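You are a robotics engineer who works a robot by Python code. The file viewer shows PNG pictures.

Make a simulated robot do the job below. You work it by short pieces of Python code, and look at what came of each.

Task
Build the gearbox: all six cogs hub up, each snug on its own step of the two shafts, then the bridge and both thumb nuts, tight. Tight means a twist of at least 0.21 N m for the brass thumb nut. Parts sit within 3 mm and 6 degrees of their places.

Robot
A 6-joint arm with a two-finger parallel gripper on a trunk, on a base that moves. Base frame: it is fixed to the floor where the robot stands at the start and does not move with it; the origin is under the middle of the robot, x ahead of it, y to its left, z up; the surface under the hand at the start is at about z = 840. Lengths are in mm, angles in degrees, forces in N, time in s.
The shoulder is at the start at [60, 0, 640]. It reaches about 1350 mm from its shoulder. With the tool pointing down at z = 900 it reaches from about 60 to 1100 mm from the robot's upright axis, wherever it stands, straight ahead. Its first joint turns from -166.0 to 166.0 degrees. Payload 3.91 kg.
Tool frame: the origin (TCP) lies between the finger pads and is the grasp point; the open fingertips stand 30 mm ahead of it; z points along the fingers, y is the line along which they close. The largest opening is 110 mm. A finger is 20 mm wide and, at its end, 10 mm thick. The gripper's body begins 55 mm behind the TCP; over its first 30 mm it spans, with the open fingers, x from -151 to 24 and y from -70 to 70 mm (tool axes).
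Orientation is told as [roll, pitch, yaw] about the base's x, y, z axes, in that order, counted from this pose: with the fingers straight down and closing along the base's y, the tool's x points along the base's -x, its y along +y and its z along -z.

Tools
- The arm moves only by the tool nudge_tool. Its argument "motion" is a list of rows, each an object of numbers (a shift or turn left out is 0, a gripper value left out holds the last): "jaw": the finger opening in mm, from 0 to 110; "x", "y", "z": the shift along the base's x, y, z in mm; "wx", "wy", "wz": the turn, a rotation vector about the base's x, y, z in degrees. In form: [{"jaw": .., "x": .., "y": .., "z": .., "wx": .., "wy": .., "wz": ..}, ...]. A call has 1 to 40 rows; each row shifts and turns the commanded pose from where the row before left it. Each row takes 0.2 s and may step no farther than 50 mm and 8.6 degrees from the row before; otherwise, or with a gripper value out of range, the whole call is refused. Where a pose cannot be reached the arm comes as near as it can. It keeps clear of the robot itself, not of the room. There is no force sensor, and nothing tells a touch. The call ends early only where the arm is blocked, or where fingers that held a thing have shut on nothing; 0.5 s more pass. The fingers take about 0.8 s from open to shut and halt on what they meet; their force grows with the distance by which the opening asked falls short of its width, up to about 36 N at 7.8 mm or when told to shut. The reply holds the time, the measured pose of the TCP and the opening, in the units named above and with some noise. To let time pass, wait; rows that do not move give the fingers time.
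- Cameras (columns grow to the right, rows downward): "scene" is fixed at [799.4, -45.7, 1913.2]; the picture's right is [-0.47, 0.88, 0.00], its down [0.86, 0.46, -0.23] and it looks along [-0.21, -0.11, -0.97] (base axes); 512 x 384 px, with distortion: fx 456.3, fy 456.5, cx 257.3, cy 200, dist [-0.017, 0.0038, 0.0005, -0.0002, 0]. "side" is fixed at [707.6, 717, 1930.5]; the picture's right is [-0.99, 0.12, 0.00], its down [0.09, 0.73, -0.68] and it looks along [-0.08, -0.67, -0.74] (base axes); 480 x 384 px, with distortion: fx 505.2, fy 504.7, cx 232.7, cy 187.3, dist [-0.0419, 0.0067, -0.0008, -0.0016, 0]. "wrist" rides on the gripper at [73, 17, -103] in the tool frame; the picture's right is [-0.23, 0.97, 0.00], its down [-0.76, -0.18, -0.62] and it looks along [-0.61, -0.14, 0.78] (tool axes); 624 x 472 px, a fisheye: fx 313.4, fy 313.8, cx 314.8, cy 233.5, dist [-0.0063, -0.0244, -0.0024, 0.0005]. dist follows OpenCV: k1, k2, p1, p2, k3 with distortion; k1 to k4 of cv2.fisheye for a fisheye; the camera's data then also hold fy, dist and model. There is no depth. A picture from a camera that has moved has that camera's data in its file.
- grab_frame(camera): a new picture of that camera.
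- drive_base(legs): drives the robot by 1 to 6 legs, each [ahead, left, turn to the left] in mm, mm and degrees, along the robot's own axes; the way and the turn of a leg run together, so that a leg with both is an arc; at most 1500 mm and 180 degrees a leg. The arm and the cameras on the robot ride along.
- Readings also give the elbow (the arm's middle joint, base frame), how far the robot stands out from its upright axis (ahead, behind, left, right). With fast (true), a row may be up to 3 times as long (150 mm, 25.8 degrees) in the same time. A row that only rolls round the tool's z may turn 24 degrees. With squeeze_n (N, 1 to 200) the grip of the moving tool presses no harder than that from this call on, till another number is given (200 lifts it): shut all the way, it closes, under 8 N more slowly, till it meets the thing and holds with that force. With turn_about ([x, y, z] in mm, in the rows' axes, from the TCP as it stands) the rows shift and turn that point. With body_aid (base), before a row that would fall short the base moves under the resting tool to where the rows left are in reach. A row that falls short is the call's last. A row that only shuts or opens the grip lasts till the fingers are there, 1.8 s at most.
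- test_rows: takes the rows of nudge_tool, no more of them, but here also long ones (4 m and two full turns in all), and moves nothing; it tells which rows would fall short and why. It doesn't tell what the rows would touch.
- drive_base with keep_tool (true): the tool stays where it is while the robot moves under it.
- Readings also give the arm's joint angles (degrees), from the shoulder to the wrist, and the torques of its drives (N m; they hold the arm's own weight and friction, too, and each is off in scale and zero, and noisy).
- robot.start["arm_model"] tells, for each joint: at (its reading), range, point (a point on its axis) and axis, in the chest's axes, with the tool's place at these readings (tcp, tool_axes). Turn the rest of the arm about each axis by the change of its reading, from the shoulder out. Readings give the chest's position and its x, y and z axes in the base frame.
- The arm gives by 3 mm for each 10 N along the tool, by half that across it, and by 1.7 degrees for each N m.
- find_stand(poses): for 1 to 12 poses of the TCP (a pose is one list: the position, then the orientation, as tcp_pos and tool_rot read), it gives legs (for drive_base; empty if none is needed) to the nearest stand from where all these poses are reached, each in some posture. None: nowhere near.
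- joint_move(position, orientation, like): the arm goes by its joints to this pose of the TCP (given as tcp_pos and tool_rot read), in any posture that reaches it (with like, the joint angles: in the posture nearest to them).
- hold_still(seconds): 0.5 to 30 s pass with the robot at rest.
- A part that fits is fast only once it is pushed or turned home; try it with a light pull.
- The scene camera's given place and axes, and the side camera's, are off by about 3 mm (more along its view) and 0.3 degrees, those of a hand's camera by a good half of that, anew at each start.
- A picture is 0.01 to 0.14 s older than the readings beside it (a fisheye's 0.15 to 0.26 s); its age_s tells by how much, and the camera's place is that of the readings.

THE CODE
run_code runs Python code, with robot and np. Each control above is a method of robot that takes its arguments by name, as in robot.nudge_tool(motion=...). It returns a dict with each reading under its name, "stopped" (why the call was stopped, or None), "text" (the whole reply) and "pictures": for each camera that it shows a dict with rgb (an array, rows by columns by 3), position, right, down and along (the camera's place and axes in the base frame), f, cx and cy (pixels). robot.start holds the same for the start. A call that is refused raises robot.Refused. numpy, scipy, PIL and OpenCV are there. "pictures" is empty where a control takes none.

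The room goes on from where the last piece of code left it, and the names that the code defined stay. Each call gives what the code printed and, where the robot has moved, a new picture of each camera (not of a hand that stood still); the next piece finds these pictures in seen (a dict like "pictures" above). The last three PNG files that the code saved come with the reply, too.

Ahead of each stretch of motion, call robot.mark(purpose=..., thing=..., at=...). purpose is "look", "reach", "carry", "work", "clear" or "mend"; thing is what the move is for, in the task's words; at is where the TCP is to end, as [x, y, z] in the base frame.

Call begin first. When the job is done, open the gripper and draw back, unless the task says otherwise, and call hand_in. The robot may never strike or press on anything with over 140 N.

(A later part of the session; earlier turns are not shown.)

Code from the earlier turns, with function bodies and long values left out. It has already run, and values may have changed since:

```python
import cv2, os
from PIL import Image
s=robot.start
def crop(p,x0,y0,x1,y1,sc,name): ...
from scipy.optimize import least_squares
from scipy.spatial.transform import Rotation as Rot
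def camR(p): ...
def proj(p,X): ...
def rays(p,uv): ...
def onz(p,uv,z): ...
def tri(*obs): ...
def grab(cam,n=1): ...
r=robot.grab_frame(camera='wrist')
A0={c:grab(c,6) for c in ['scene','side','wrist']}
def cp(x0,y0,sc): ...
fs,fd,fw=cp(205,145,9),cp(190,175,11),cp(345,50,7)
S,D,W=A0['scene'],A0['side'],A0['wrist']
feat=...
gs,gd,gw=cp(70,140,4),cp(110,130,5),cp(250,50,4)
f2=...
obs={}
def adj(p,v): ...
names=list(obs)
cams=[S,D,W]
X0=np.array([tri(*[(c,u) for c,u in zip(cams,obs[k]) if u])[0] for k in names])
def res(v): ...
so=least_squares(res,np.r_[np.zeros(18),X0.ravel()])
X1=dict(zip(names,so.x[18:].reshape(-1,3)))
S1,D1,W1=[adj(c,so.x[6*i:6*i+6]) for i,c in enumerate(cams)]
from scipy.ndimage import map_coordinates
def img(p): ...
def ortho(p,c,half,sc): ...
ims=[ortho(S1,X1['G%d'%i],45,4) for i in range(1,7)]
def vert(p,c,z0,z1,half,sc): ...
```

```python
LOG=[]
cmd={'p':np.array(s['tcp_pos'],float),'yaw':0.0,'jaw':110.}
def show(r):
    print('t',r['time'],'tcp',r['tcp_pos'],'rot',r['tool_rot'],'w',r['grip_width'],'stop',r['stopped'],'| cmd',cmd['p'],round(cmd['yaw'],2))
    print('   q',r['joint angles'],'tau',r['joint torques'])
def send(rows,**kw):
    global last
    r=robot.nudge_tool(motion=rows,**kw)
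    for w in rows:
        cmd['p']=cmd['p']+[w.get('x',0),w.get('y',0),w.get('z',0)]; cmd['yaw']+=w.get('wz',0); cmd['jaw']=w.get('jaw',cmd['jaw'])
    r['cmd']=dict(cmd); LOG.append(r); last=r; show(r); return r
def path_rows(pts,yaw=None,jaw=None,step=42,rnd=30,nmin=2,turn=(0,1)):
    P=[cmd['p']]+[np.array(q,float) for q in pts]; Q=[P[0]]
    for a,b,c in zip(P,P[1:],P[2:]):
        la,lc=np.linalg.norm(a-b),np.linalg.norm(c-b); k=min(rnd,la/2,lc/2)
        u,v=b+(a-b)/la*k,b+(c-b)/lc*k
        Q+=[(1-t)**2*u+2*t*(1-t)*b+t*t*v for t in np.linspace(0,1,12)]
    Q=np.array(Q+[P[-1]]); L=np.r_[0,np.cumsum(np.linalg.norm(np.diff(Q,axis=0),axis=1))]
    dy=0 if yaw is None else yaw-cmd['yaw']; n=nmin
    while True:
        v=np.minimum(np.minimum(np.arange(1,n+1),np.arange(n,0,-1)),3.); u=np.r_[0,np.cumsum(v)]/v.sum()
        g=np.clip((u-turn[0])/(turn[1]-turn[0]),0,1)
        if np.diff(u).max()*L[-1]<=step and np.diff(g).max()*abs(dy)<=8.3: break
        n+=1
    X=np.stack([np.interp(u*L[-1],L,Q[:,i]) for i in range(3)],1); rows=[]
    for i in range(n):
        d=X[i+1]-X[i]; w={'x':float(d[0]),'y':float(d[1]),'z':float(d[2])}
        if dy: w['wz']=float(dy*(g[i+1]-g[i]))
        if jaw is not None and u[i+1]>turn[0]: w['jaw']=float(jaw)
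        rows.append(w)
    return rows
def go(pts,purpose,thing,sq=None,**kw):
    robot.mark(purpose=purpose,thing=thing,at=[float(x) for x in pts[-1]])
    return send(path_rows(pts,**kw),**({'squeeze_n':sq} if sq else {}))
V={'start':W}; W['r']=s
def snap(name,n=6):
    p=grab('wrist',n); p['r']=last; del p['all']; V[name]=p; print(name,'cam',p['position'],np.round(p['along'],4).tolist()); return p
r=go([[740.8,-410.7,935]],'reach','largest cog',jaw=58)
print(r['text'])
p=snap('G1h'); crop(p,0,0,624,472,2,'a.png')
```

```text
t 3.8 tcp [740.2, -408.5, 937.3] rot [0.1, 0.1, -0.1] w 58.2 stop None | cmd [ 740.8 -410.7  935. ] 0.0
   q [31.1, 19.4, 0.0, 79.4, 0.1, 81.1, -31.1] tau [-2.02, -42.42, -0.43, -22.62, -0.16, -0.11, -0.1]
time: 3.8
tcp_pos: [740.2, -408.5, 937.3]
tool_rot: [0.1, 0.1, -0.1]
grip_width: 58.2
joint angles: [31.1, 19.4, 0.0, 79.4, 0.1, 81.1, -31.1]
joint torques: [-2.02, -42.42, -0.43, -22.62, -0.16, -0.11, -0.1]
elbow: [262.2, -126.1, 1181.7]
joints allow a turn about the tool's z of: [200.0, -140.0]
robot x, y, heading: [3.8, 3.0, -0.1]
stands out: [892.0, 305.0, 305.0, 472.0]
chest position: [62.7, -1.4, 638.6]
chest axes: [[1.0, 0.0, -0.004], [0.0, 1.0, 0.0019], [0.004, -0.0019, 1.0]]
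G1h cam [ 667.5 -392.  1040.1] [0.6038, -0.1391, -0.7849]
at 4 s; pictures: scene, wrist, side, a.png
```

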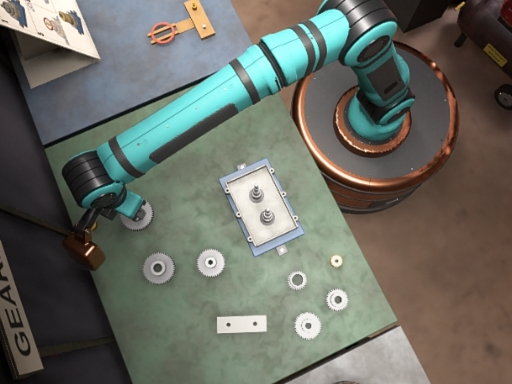

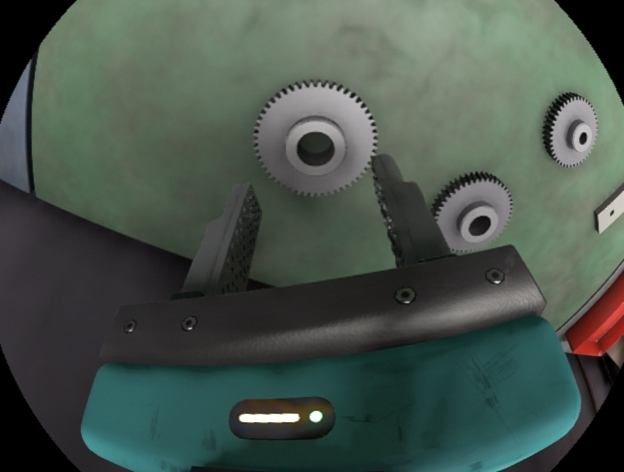

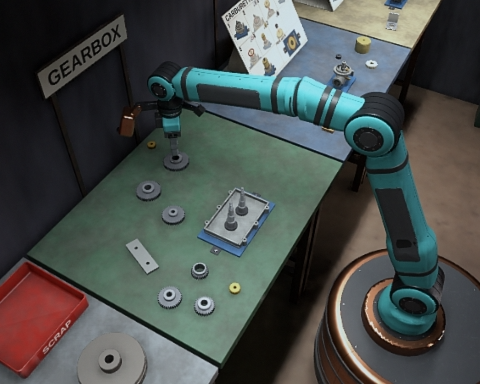

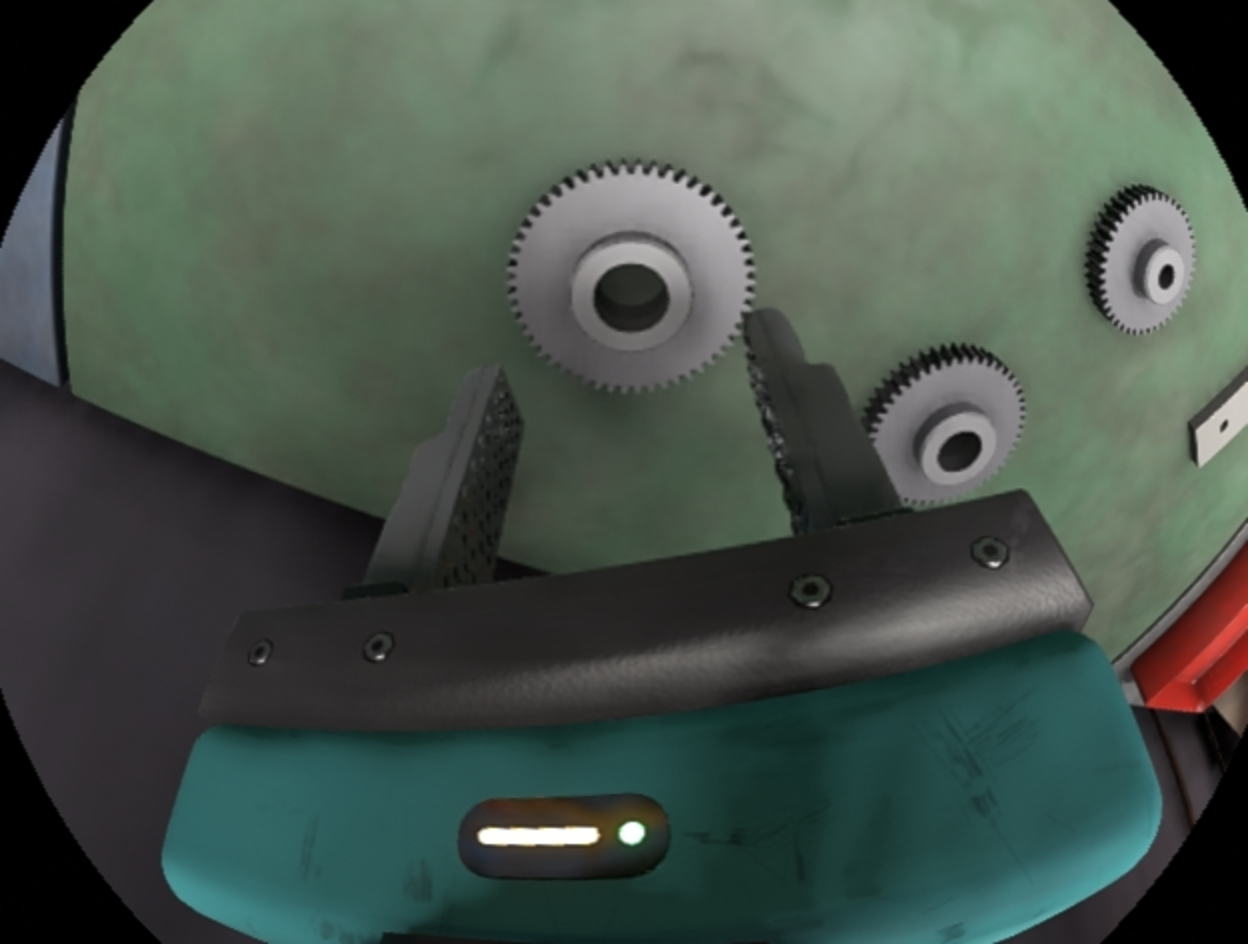

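```python
from scipy.ndimage import gaussian_filter1d
def samp(p,X,ch=None):
    uv=proj(p,X.reshape(-1,3)); im=img(p)
    g=im.mean(2) if ch is None else im@np.array(ch,np.float32)
    return map_coordinates(g,[uv[:,1],uv[:,0]],order=3,mode='nearest').reshape(X.shape[:-1])
def edges(p,c,rad,w=2,sign=0,angs=None,ch=None,thr=6):
    a=np.radians(np.arange(0,360,4.) if angs is None else np.array(angs,float)); rr=np.arange(rad-w,rad+w,.05)
    X=np.stack([c[0]+np.cos(a)[:,None]*rr,c[1]+np.sin(a)[:,None]*rr,np.full((len(a),len(rr)),c[2])],-1)
    g=gaussian_filter1d(samp(p,X,ch),4,axis=1,order=1,mode='nearest')/.05
    g=np.abs(g) if sign==0 else g*sign
    i=g.argmax(1); m=g.max(1); ok=(m>thr)&(i>4)&(i<len(rr)-5)
    return X[np.arange(len(a)),i][ok]
def circ(p,c,rad,w=2,fix=False,it=3,**kw):
    c=np.array(c,float)
    for j in range(it):
        E=edges(p,c,rad,w if j==0 else min(w,1.1),**kw)
        f=lambda v:np.hypot(E[:,0]-v[0],E[:,1]-v[1])-(rad if fix else v[2])
        o=least_squares(f,[c[0],c[1],rad],loss='cauchy',f_scale=.12); c[:2]=o.x[:2]; rad=o.x[2]
    return c,round(rad,2),len(E),round(float(np.median(np.abs(o.fun))),3)
def teeth(p,c,rad,angs=None,N=None,ch=None):
    a=np.radians(np.arange(0,360,.25) if angs is None else np.array(angs,float)); rr=rad+np.linspace(-.4,.4,5)
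    X=np.stack([c[0]+np.cos(a)[:,None]*rr,c[1]+np.sin(a)[:,None]*rr,np.full((len(a),len(rr)),c[2])],-1)
    v=samp(p,X,ch).mean(1); v=v-gaussian_filter1d(v,25)
    Ns=np.arange(18,70) if N is None else np.array([N]); F=np.array([(v*np.exp(1j*n*a)).mean() for n in Ns]); k=np.abs(F).argmax()
    return int(Ns[k]),round(float(np.degrees(np.angle(F[k]))/Ns[k]),2),round(float(abs(F[k])),1)
p=V['G1h']
c=onz(p,(315.5,148),860.8)[0]; print(c)
print('bore',circ(p,c,11.5,sign=1)); print('hub',circ(p,c,18.5,sign=-1))
cb=circ(p,c,11.5,sign=1)[0]
for k,uv,rb in [('G2',(479,225),10),('G3',(583,138),5.5)]:
    c=onz(p,uv,860.8)[0]; o=circ(p,c,rb,sign=1); print(k,o,circ(p,o[0],rb+7,sign=-1),tri((p,proj(p,o[0])[0]),(W,obs[k][2])))
print(tri((p,proj(p,cb)[0]),(W,obs['G1'][2])))
for z in (849,850,851,852,853): print(z,teeth(p,[cb[0],cb[1],z],38))
Image.fromarray(ortho(p,[cb[0],cb[1],851],50,10)).save('a.png')
def toolR(r):
    return Rot.from_euler('xyz',r['tool_rot'],degrees=True).as_matrix()@np.diag([-1,1,-1.])
def overlay(p,box,sc,lines,name=None):
    x0,y0,x1,y1=box
    im=cv2.resize(p['rgb'][y0:y1,x0:x1],None,fx=sc,fy=sc,interpolation=cv2.INTER_CUBIC)
    for L in lines:
        for u in (proj(p,L)+.5-[x0,y0])*sc-.5: cv2.circle(im,(int(round(u[0])),int(round(u[1]))),1,(255,0,0),-1)
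    if name: Image.fromarray(im).save(name)
    return im
def ring(c,rad,n=48):
    a=np.linspace(0,2*np.pi,n,endpoint=False); return np.c_[c[0]+rad*np.cos(a),c[1]+rad*np.sin(a),np.full(n,c[2])]
def fingers(r):
    R=toolR(r); o=[]
    for sy in (-1,1):
        y=sy*r['grip_width']/2; q=[(10,y,0),(10,y,30),(-10,y,30),(-10,y,0)]
        for a,b in zip(q,q[1:]): o.append(np.linspace(a,b,11)@R.T+r['tcp_pos'])
    return o
overlay(p,(210,70,440,270),5,fingers(last),'b.png')
for q in V.values(): print((q['position']-q['r']['tcp_pos'])@toolR(q['r']), np.round(camR(q)@toolR(q['r']),4).tolist())
```

```text
[ 740.6  -408.31  860.8 ]
bore (array([ 741.12, -408.65,  860.8 ]), np.float64(11.68), 90, 0.054)
hub (array([ 740.96, -408.68,  860.8 ]), np.float64(18.25), 90, 0.059)
G2 (array([ 827.22, -294.98,  860.8 ]), np.float64(10.06), 90, 0.091) (array([ 827.01, -295.  ,  860.8 ]), np.float64(16.91), 81, 0.12) (array([ 822.37, -297.85,  865.94]), [0.2, 0.2])
G3 (array([ 759.49, -193.95,  860.8 ]), np.float64(5.6), 90, 0.089) (array([ 759.51, -193.82,  860.8 ]), np.float64(12.3), 90, 0.113) (array([ 757.44, -197.39,  863.33]), [0.71, 0.71])
(array([ 740.18, -409.87,  861.49]), [1.43, 1.43])
849 (51, 1.29, 15.1)
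850 (52, -2.61, 17.2)
851 (52, -2.53, 18.8)
852 (52, -2.44, 16.9)
853 (53, 0.59, 12.6)
[  72.11   16.57 -102.87] [[-0.2235, 0.9747, -0.0009], [-0.7617, -0.1752, -0.6237], [-0.6081, -0.1387, 0.7816]]
[  72.91   16.55 -102.64] [[-0.2242, 0.9746, 0.0002], [-0.7637, -0.1755, -0.6213], [-0.6054, -0.1394, 0.7836]]
at 4 s; pictures: a.png, b.png
```

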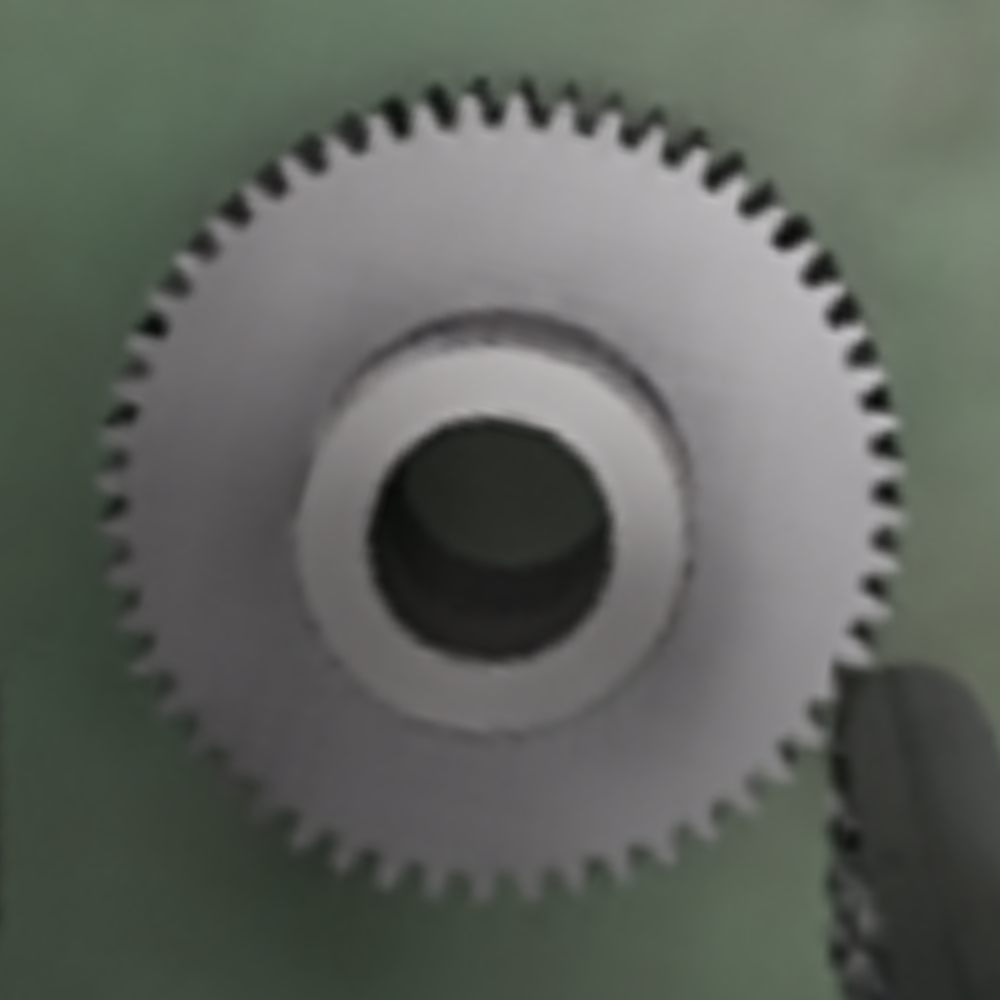

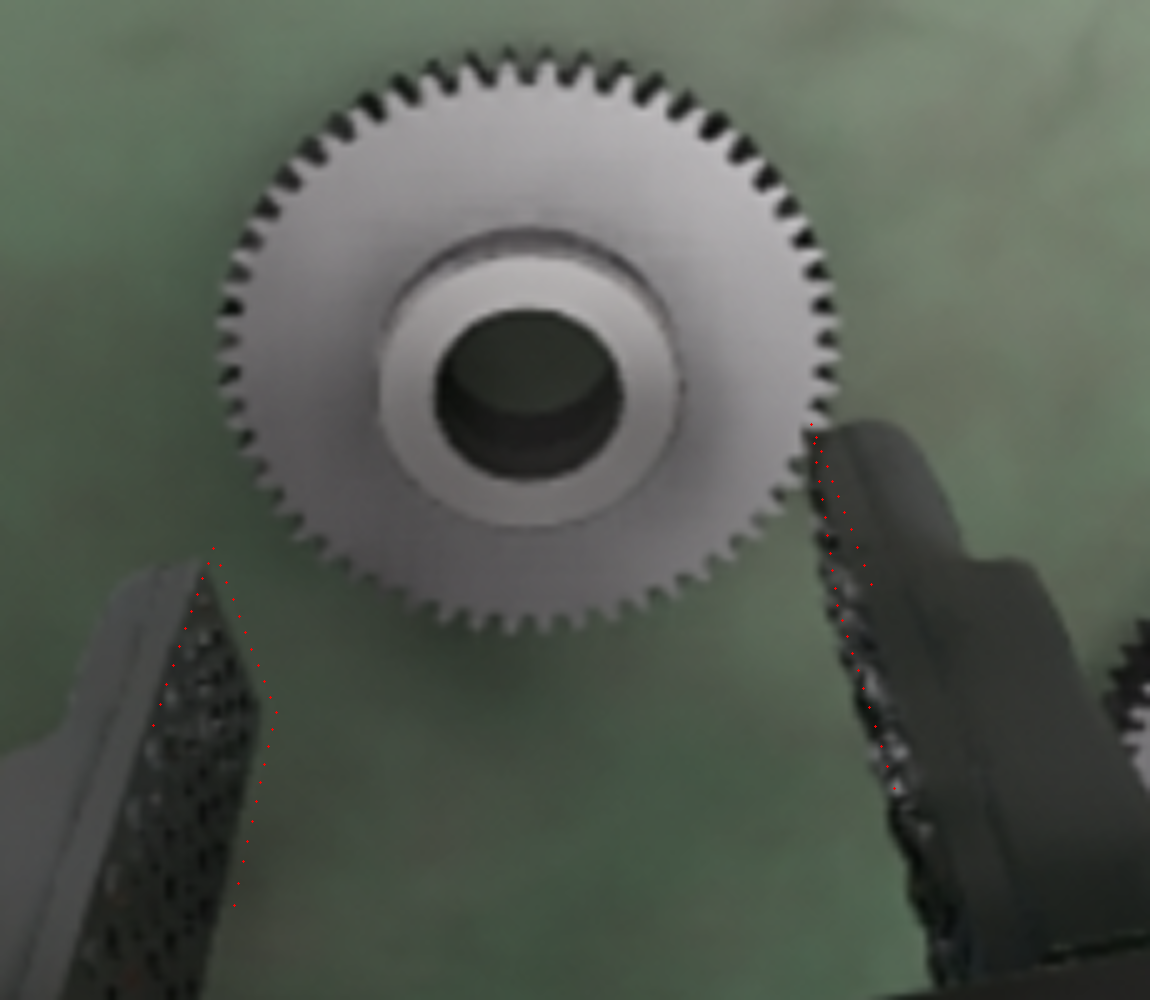

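```python
r=go([[741.4,-409.8,881.5]],'reach','largest cog',step=20)
p=snap('G1g')
o=circ(p,[741,-408.6,860.8],11.6,w=2.5,sign=1); print(o, circ(p,o[0],18.25,sign=-1))
print(tri((p,proj(p,o[0])[0]),(V['G1h'],proj(V['G1h'],cb)[0])))
overlay(p,(210,90,440,290),5,fingers(last),'b.png')
for q in V.values(): print((q['position']-q['r']['tcp_pos'])@toolR(q['r']), np.round(camR(q)@toolR(q['r']),4).tolist())
```

```text
t 5.0 tcp [739.4, -409.0, 882.6] rot [0.1, 0.2, -0.1] w 58.2 stop None | cmd [ 741.4 -409.8  881.5] 0.0
   q [31.1, 20.1, 0.0, 84.0, 0.0, 75.9, -31.1] tau [-1.97, -42.83, -0.49, -22.52, -0.13, -0.12, -0.13]
G1g cam [ 668.2 -391.4  985.4] [0.604, -0.1386, -0.7849]
(array([ 740.06, -408.79,  860.8 ]), np.float64(11.26), 90, 0.051) (array([ 739.07, -408.66,  860.8 ]), np.float64(18.3), 88, 0.097)
(array([ 743.39, -409.38,  855.14]), [0.21, 0.21])
[  72.11   16.57 -102.87] [[-0.2235, 0.9747, -0.0009], [-0.7617, -0.1752, -0.6237], [-0.6081, -0.1387, 0.7816]]
[  72.91   16.55 -102.64] [[-0.2242, 0.9746, 0.0002], [-0.7637, -0.1755, -0.6213], [-0.6054, -0.1394, 0.7836]]
[  71.59   17.65 -102.52] [[-0.2251, 0.9743, -0.0016], [-0.7622, -0.1771, -0.6227], [-0.607, -0.1389, 0.7825]]
at 5 s; pictures: scene, wrist, side, b.png
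```

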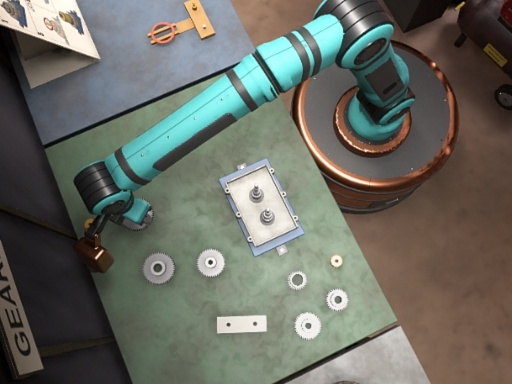

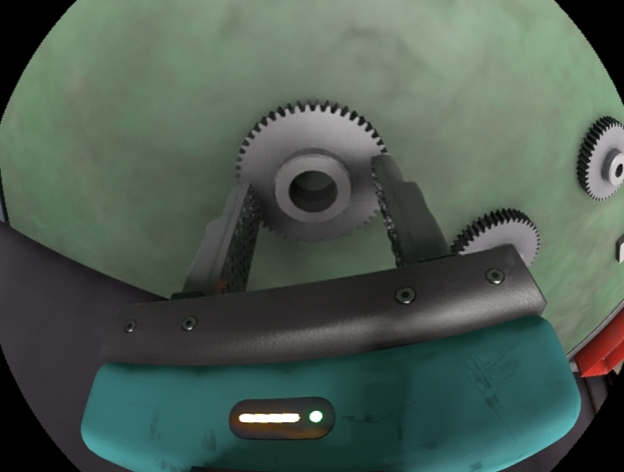

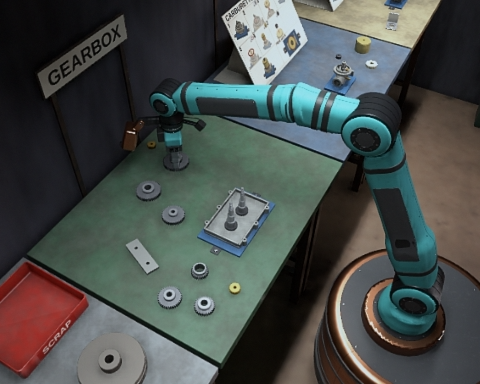

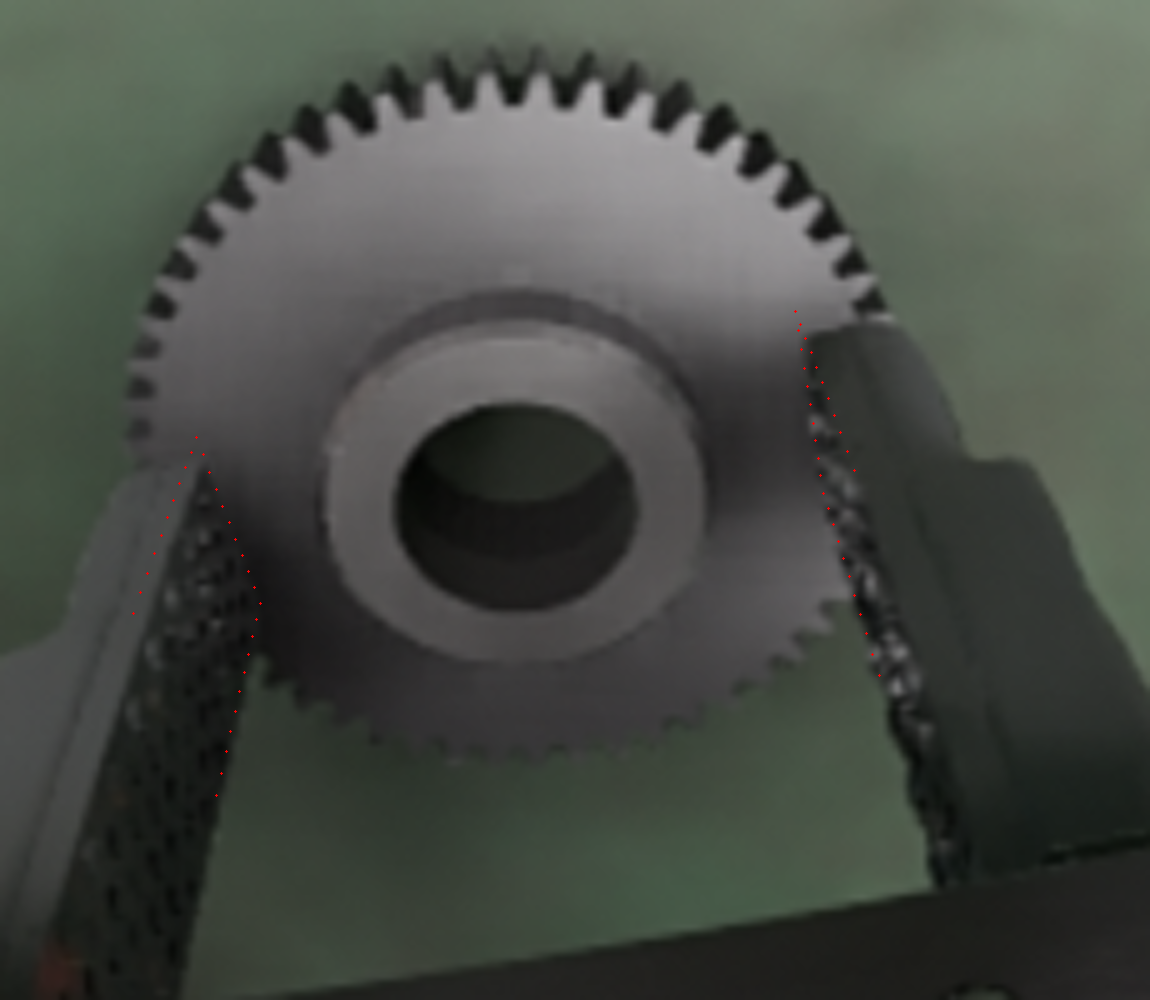

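```python
p2=snap('G1g2',8)
print(np.abs(p2['f32']-p['f32']).mean())
def gearfit(p,c,N,angs,m=1.5,fitz=True):
    # tooth centres as angular phase on the pitch circle + radial amplitude
    a=np.radians(np.array(angs,float)); rp=N*m/2; rr=rp+np.linspace(-1.7,1.3,13)
    def F(v):
        X=np.stack([v[0]+np.cos(a)[:,None]*rr,v[1]+np.sin(a)[:,None]*rr,np.full((len(a),len(rr)),v[2])],-1)
        g=samp(p,X).mean(1); g=g-gaussian_filter1d(g,25); g=g/np.sqrt(gaussian_filter1d(g*g,30)+4)
        return (g*np.exp(1j*N*a)).mean()
    from scipy.optimize import minimize
    o=minimize(lambda v:-abs(F([v[0],v[1],c[2]])),c[:2],method='Nelder-Mead',options={'initial_simplex':np.array(c[:2])+np.array([[0,0],[.4,0],[0,.4]]),'xatol':.01,'fatol':1e-5})
    f=F([*o.x,c[2]]); return np.r_[o.x,c[2]],round(float(np.degrees(np.angle(f))/N),2),round(abs(f),3)
def polar(p,c,r0,r1,a0=0,a1=360):
    a=np.radians(np.linspace(a0,a1,1400)); rr=np.arange(r0,r1,.05)
    X=np.stack([c[0]+np.cos(a)*rr[:,None],c[1]+np.sin(a)*rr[:,None],np.full((len(rr),len(a)),c[2])],-1)
    return samp(p,X)
ims=[]
for k in ('G1h','G1g2'):
    q=V[k]; o=gearfit(q,[741,-408.7,851],52,np.arange(0,360,.25)); print(k,o)
    ims.append(polar(q,o[0],33,43))
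    for z in (860.8,):
        print(circ(q,[740.5,-408.7,z],11.5,sign=1,w=1.5))
Image.fromarray(np.clip(np.vstack(ims)*1.5,0,255).astype(np.uint8)).save('a.png')
Image.fromarray(np.clip(np.hstack([ortho(V[k],[741,-408.7,860.8],25,14) for k in ('G1h','G1g2')])*1.7,0,255).astype(np.uint8)).save('b.png')
```

```text
G1g2 cam [ 668.2 -391.4  985.4] [0.604, -0.1386, -0.7849]
2.6132226
G1h (array([ 741.14, -408.7 ,  851.  ]), -2.55, np.float64(0.665))
(array([ 741.12, -408.65,  860.8 ]), np.float64(11.68), 90, 0.055)
G1g2 (array([ 740.07, -409.11,  851.  ]), -2.83, np.float64(0.311))
(array([ 740.06, -408.79,  860.8 ]), np.float64(11.26), 90, 0.053)
at 5 s; pictures: a.png, b.png
```

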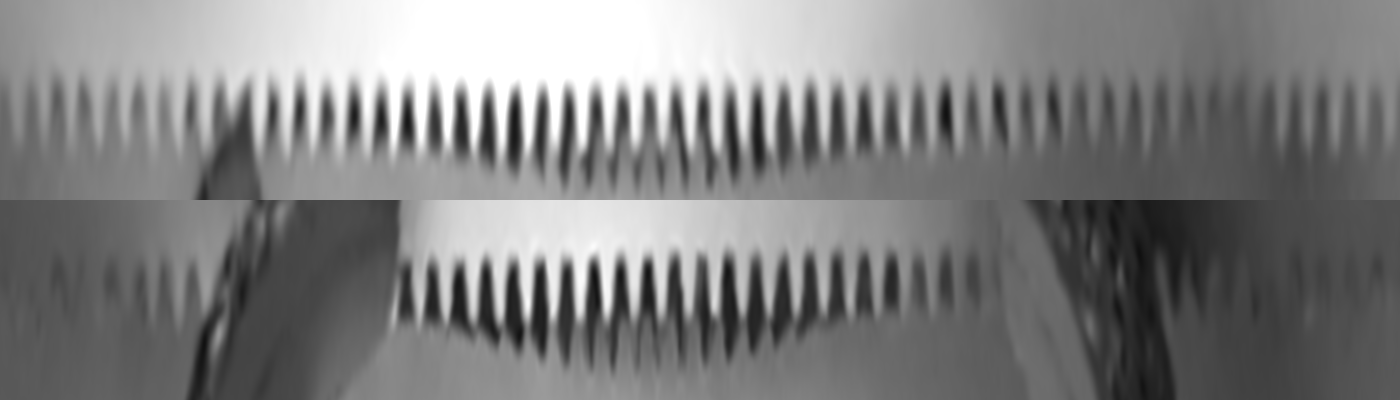

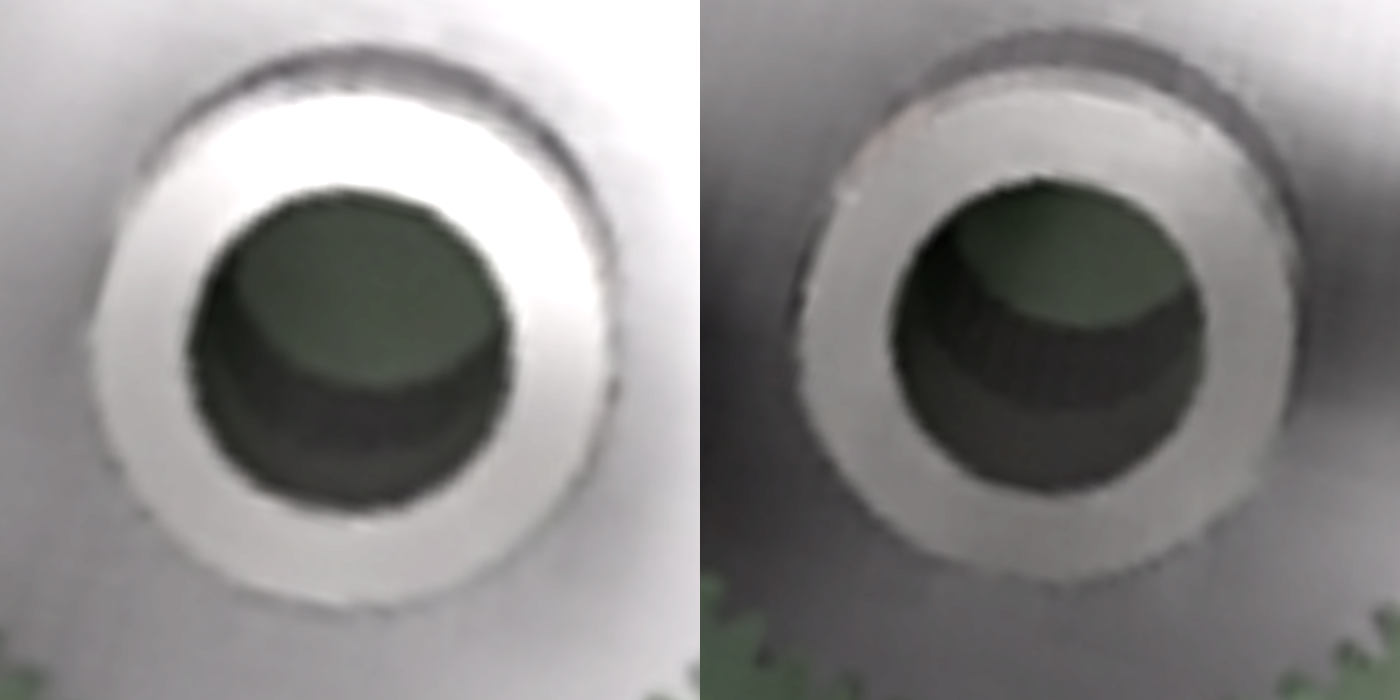

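```python
print(p2['age_s'],V['G1h']['age_s'])
def wait(t=.5):
    global last
    r=robot.hold_still(seconds=t); r['cmd']=dict(cmd); LOG.append(r); last=r; show(r); return r
wait()
q=snap('G1g3'); print(q['age_s'],np.abs(p2['f32']-q['f32']).mean())
print(gearfit(q,[741,-408.7,851],52,np.arange(0,360,.25)))
o=circ(q,[740.5,-408.7,860.8],11.5,sign=1,w=2.5); print(o)
print(tri((q,proj(q,o[0])[0]),(V['G1h'],proj(V['G1h'],cb)[0])))
```

```text
0.233 0.228
t 5.5 tcp [739.5, -409.0, 882.6] rot [0.1, 0.2, -0.1] w 58.2 stop None | cmd [ 741.4 -409.8  881.5] 0.0
   q [31.1, 20.1, 0.0, 83.9, 0.1, 75.9, -31.1] tau [-1.29, -43.17, -0.74, -22.92, -0.14, -0.08, -0.14]
G1g3 cam [ 668.3 -391.3  985.3] [0.6044, -0.1387, -0.7846]
0.209 2.25833
(array([ 740.86, -409.27,  851.  ]), -3.04, np.float64(0.343))
(array([ 740.92, -408.86,  860.8 ]), np.float64(11.51), 90, 0.053)
(array([ 741.4 , -408.84,  860.04]), [0.13, 0.13])
at 6 s; pictures: scene, wrist, side
```

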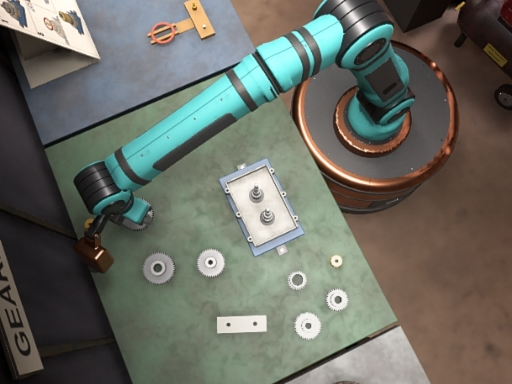

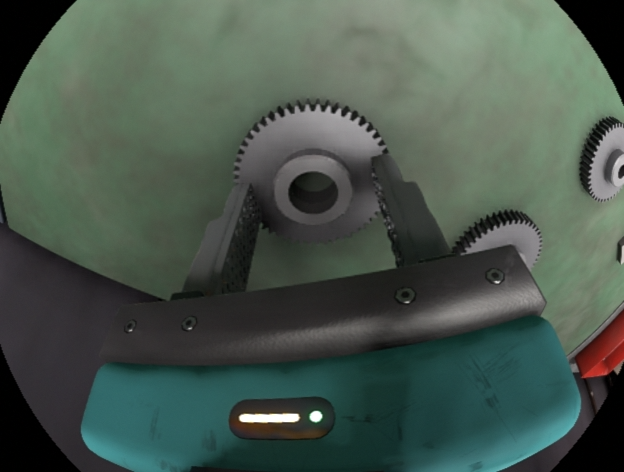

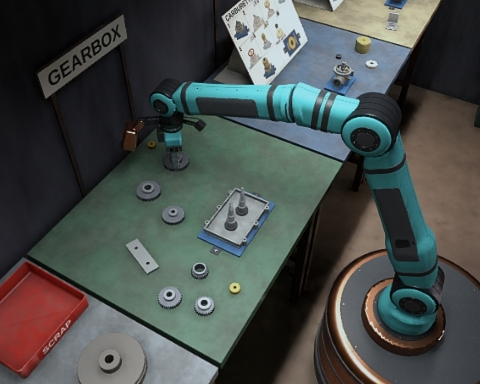

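```python
Z={'x':0.0}
def go(pts,purpose,thing,sq=None,settle=2,pre=[],**kw):
    robot.mark(purpose=purpose,thing=thing,at=[float(x) for x in pts[-1]])
    return send(pre+path_rows(pts,**kw)+[Z]*settle,**({'squeeze_n':sq} if sq else {}))
robot.mark(purpose='reach',thing='largest cog',at=[741,-408.8,882])
r=send([{'z':-.7,'y':-.3,'jaw':46},{'jaw':0}])
q=snap('G1c'); o=circ(q,[741,-408.8,860.3],11.5,sign=1,w=2); print(o,o[0]-q['position'])
if 30<r['grip_width']<39:
    r=go([[741.4,-410,940],[680,-320,1005],[622,-228,1005]],'carry','largest cog',rnd=50)
    q=snap('A0',8); crop(q,0,0,624,472,2,'a.png')
```

```text
t 6.8 tcp [739.7, -408.7, 882.6] rot [0.1, 0.2, -0.1] w 38.5 stop None | cmd [ 741.4 -410.1  880.8] 0.0
   q [31.1, 20.1, 0.0, 84.0, 0.0, 75.9, -31.1] tau [-2.22, -43.65, -0.69, -22.81, -0.29, -0.32, -0.04]
G1c cam [ 668.6 -391.9  986. ] [0.6031, -0.1384, -0.7856]
(array([ 742.46, -409.62,  860.3 ]), np.float64(11.65), 90, 0.055) [  73.86  -17.72 -125.7 ]
t 9.4 tcp [621.5, -228.1, 1005.7] rot [0.1, 0.2, -0.1] w 38.5 stop None | cmd [ 622. -228. 1005.] 0.0
   q [22.1, 0.7, 0.0, 96.0, 0.0, 83.4, -22.1] tau [-1.87, -27.54, -0.58, -25.39, -0.24, -0.13, -0.1]
A0 cam [ 548.6 -210.3 1109.9] [0.6029, -0.142, -0.785]
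at 9 s; pictures: scene, wrist, side, a.png
```

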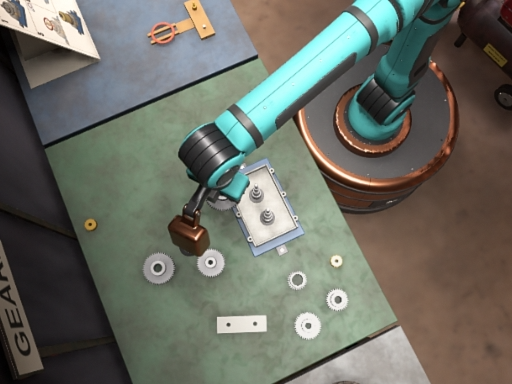

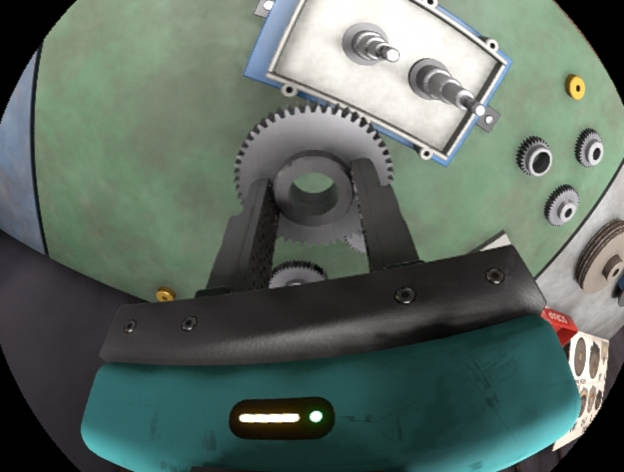

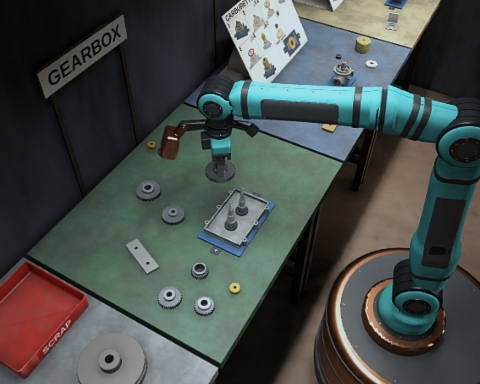

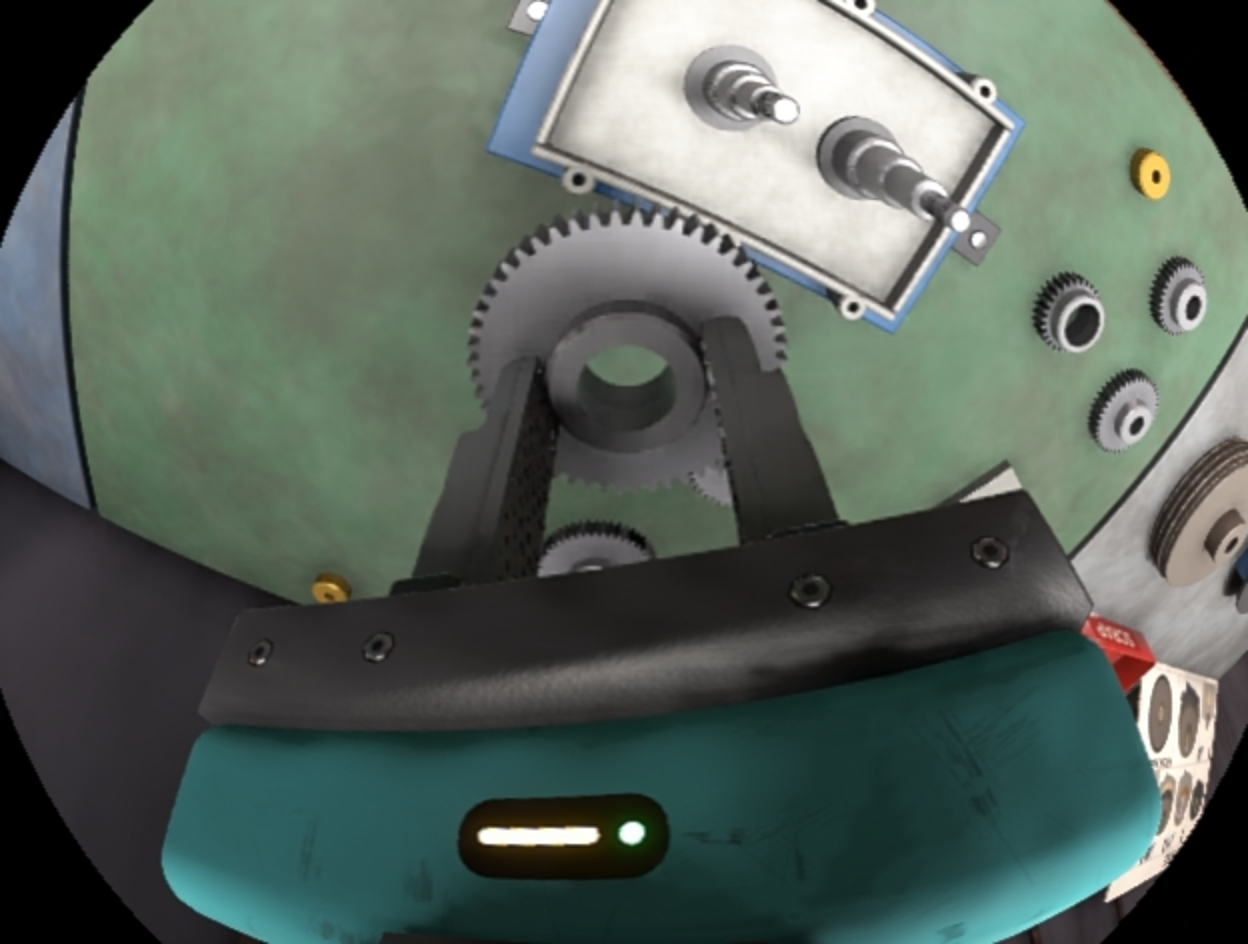

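```python
q=V['A0']
crop(q,330,10,505,130,8,'a.png')
Image.fromarray(np.clip(overlay(q,(220,90,410,260),7,[])*1.6,0,255).astype(np.uint8)).save('b.png')
for k,uv in [('b3',(492.5,45.5)),('b4',(289,89.5)),('b6',(426,153.5)),('b2',(430.5,1))]:
    c=onz(q,uv,868.9)[0]; print(k,X1[k],circ(q,c,2.6,w=1.6,sign=1))
for k,uv,rb in [('G4',(541,161),13),('G5',(596.5,153),8.5),('G6',(568.5,212.5),7)]:
    c=onz(q,uv,860.5)[0]; print(k,X1[k],circ(q,c,rb,w=3,sign=1))
for k,uv in [('tipA',(392.5,54.5)),('tipB',(480,110))]:
    print(k,tri((q,uv),(W,obs[k][2])),onz(q,uv,950))
```

```text
b3 [577.75 -70.31 868.88] (array([578.43, -70.43, 868.9 ]), np.float64(2.53), 90, 0.051)
b4 [ 593.88 -242.24  868.89] (array([ 593.2 , -241.11,  868.9 ]), np.float64(2.58), 90, 0.05)
b6 [ 670.31 -140.25  868.88] (array([ 669.79, -140.14,  868.9 ]), np.float64(2.41), 90, 0.051)
b2 [ 539.37 -121.32  868.92] (array([ 540.02, -120.88,  868.9 ]), np.float64(2.67), 82, 0.127)
G4 [700.9   -2.31 860.93] (array([701.8 ,  -2.61, 860.5 ]), np.float64(12.87), 90, 0.104)
G5 [698.36  98.35 860.85] (array([698.98,  97.21, 860.5 ]), np.float64(8.3), 90, 0.174)
G6 [780.08  64.62 860.76] (array([780.17,  63.09, 860.5 ]), np.float64(6.77), 90, 0.184)
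tipA (array([ 570.56, -176.22,  949.17]), [0.55, 0.55]) [[ 570.28 -175.87  950.  ]]
tipB (array([ 606.37, -128.85,  949.52]), [0.7, 0.7]) [[ 606.5  -128.33  950.  ]]
at 9 s; pictures: a.png, b.png
```

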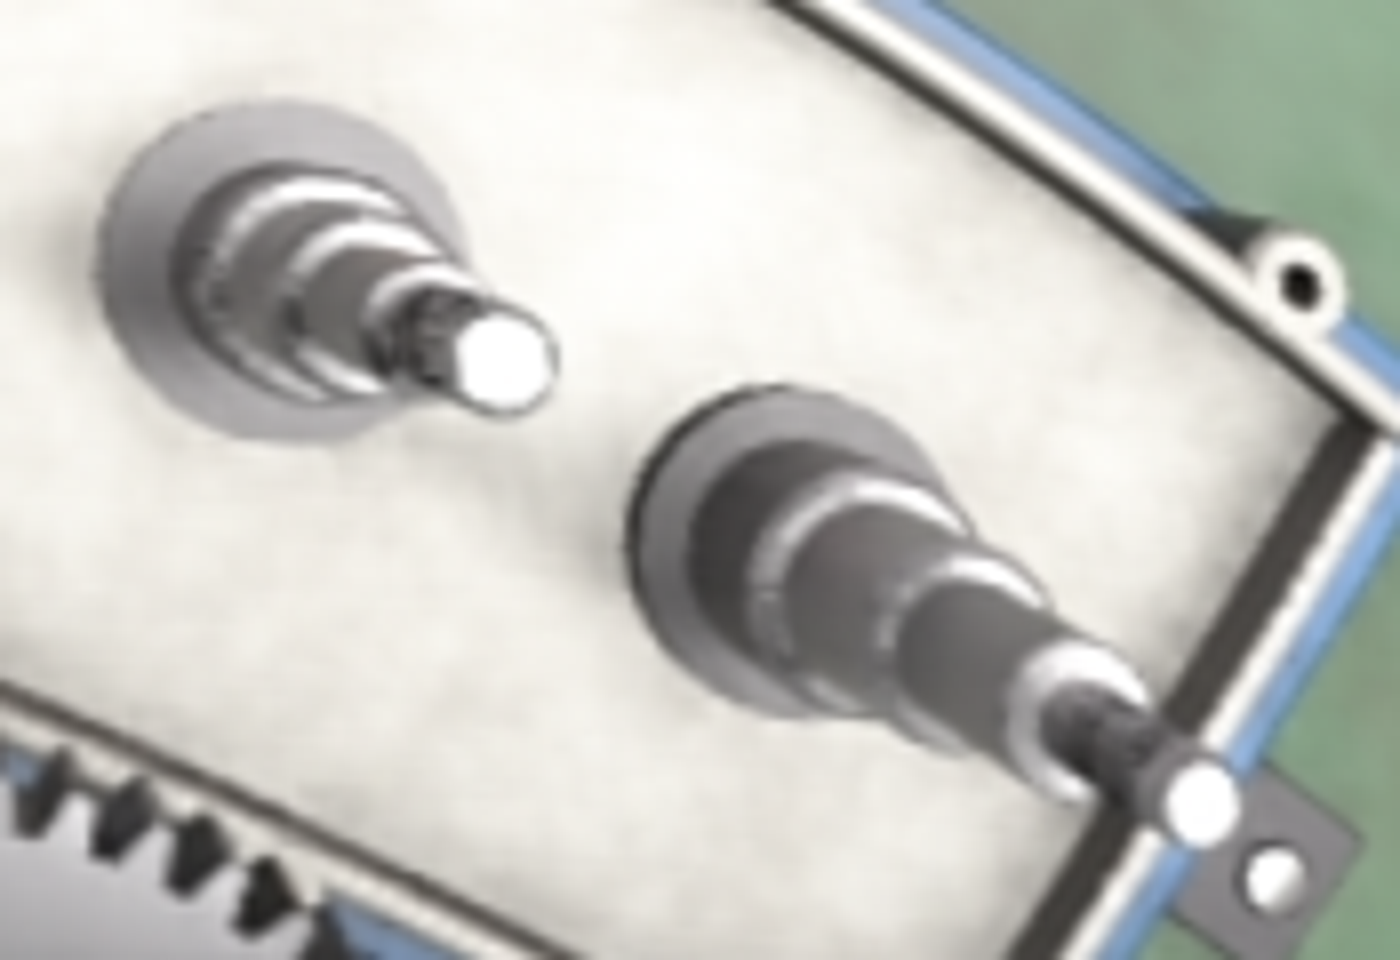

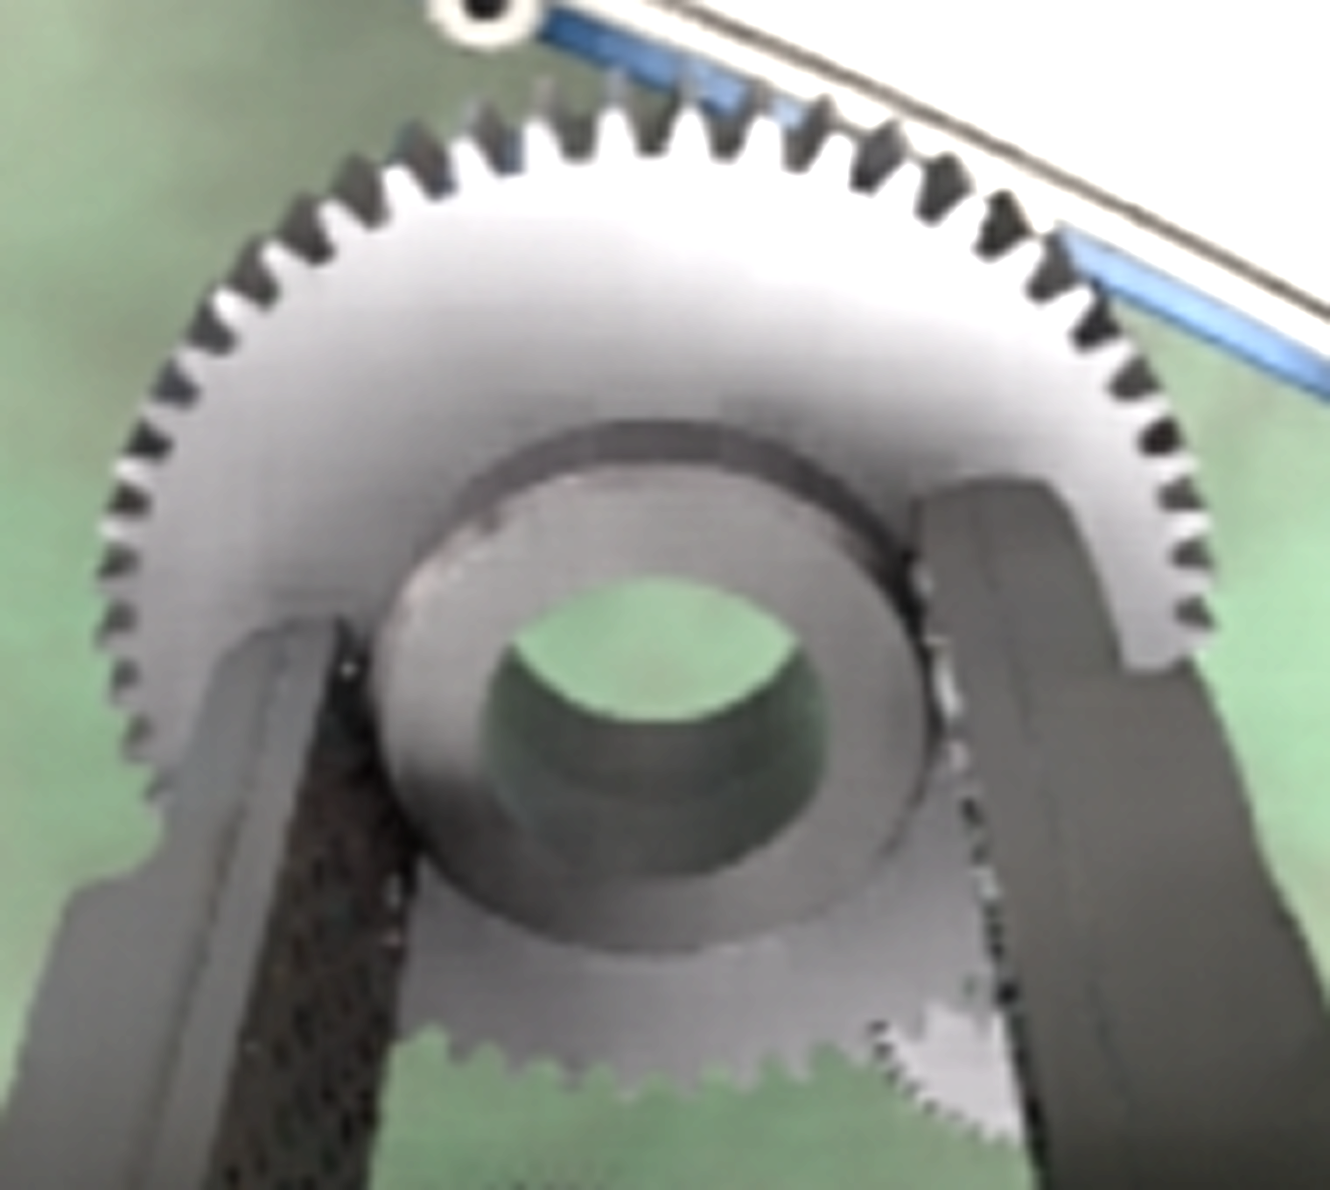

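```python
q=V['A0']; fa=cp(330,10,8)
for z in (856,858,860,862,864):
    a=circ(q,onz(q,fa(285,272),z)[0],17.5,sign=1,angs=np.arange(100,370,3)); b=circ(q,onz(q,fa(798,553),z)[0],17.5,sign=1,angs=np.r_[np.arange(105,150,2),np.arange(315,365,2)],fix=True,w=1.5) if 0 else None
    print(z,a)
for z in (948,950,952):
    a=circ(q,onz(q,fa(503,360),z)[0],3,w=1,sign=-1); b=circ(q,onz(q,fa(1201,803),z)[0],3,w=1,sign=-1); print(a,b,np.linalg.norm(a[0]-b[0]))
for k in ('G1g3','G1c','A0'):
    v=V[k]; c=v['position']+[73.3,-17.6,-125.0]
    o=circ(v,c,11.5,w=1.5); g=gearfit(v,c-[0,0,10],52,np.r_[np.arange(-40,25,.25),np.arange(90,280,.25)])
    print(k,o[0]-v['position'],o[1:],g[0]-v['position'],g[1:])
A=np.array([570.3,-175.9]); B=np.array([606.5,-128.3])
L=[]
for c,rs in ((A,(17.5,11,8,5,3)),(B,(17.5,12.5,9.5,6.5,3))):
    L+=[ring([*c,z],r_) for z,r_ in zip((861,882,904,928,950),rs)]+[ring([*c,861],rs[1])]
overlay(q,(330,10,505,130),8,L,'a.png')
```

```text
856 (array([ 570.57, -175.68,  856.  ]), np.float64(18.28), 90, 0.125)
858 (array([ 570.4 , -175.96,  858.  ]), np.float64(18.14), 90, 0.125)
860 (array([ 570.23, -176.23,  860.  ]), np.float64(18.0), 90, 0.126)
862 (array([ 570.05, -176.5 ,  862.  ]), np.float64(17.86), 90, 0.126)
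864 (array([ 569.87, -176.78,  864.  ]), np.float64(17.71), 90, 0.109)
(array([ 570.65, -175.61,  948.  ]), np.float64(3.09), 90, 0.053) (array([ 607.32, -127.38,  948.  ]), np.float64(3.12), 90, 0.052) 60.58277383941399
(array([ 570.38, -176.04,  950.  ]), np.float64(3.05), 90, 0.053) (array([ 606.59, -128.4 ,  950.  ]), np.float64(3.09), 90, 0.053) 59.836515511029134
(array([ 570.1 , -176.46,  952.  ]), np.float64(3.01), 90, 0.052) (array([ 605.87, -129.42,  952.  ]), np.float64(3.04), 90, 0.053) 59.09042146398355
G1g3 [  72.91  -17.63 -125.  ] (np.float64(11.55), 90, 0.05) [  73.    -17.67 -135.  ] (-2.59, np.float64(0.473))
G1c [  73.45  -17.62 -125.  ] (np.float64(11.59), 90, 0.052) [  73.63  -17.23 -135.  ] (-2.0, np.float64(0.496))
A0 [  73.43  -18.18 -125.  ] (np.float64(11.66), 71, 0.103) [  73.84  -18.26 -135.  ] (-2.58, np.float64(0.492))
at 9 s; pictures: a.png
```

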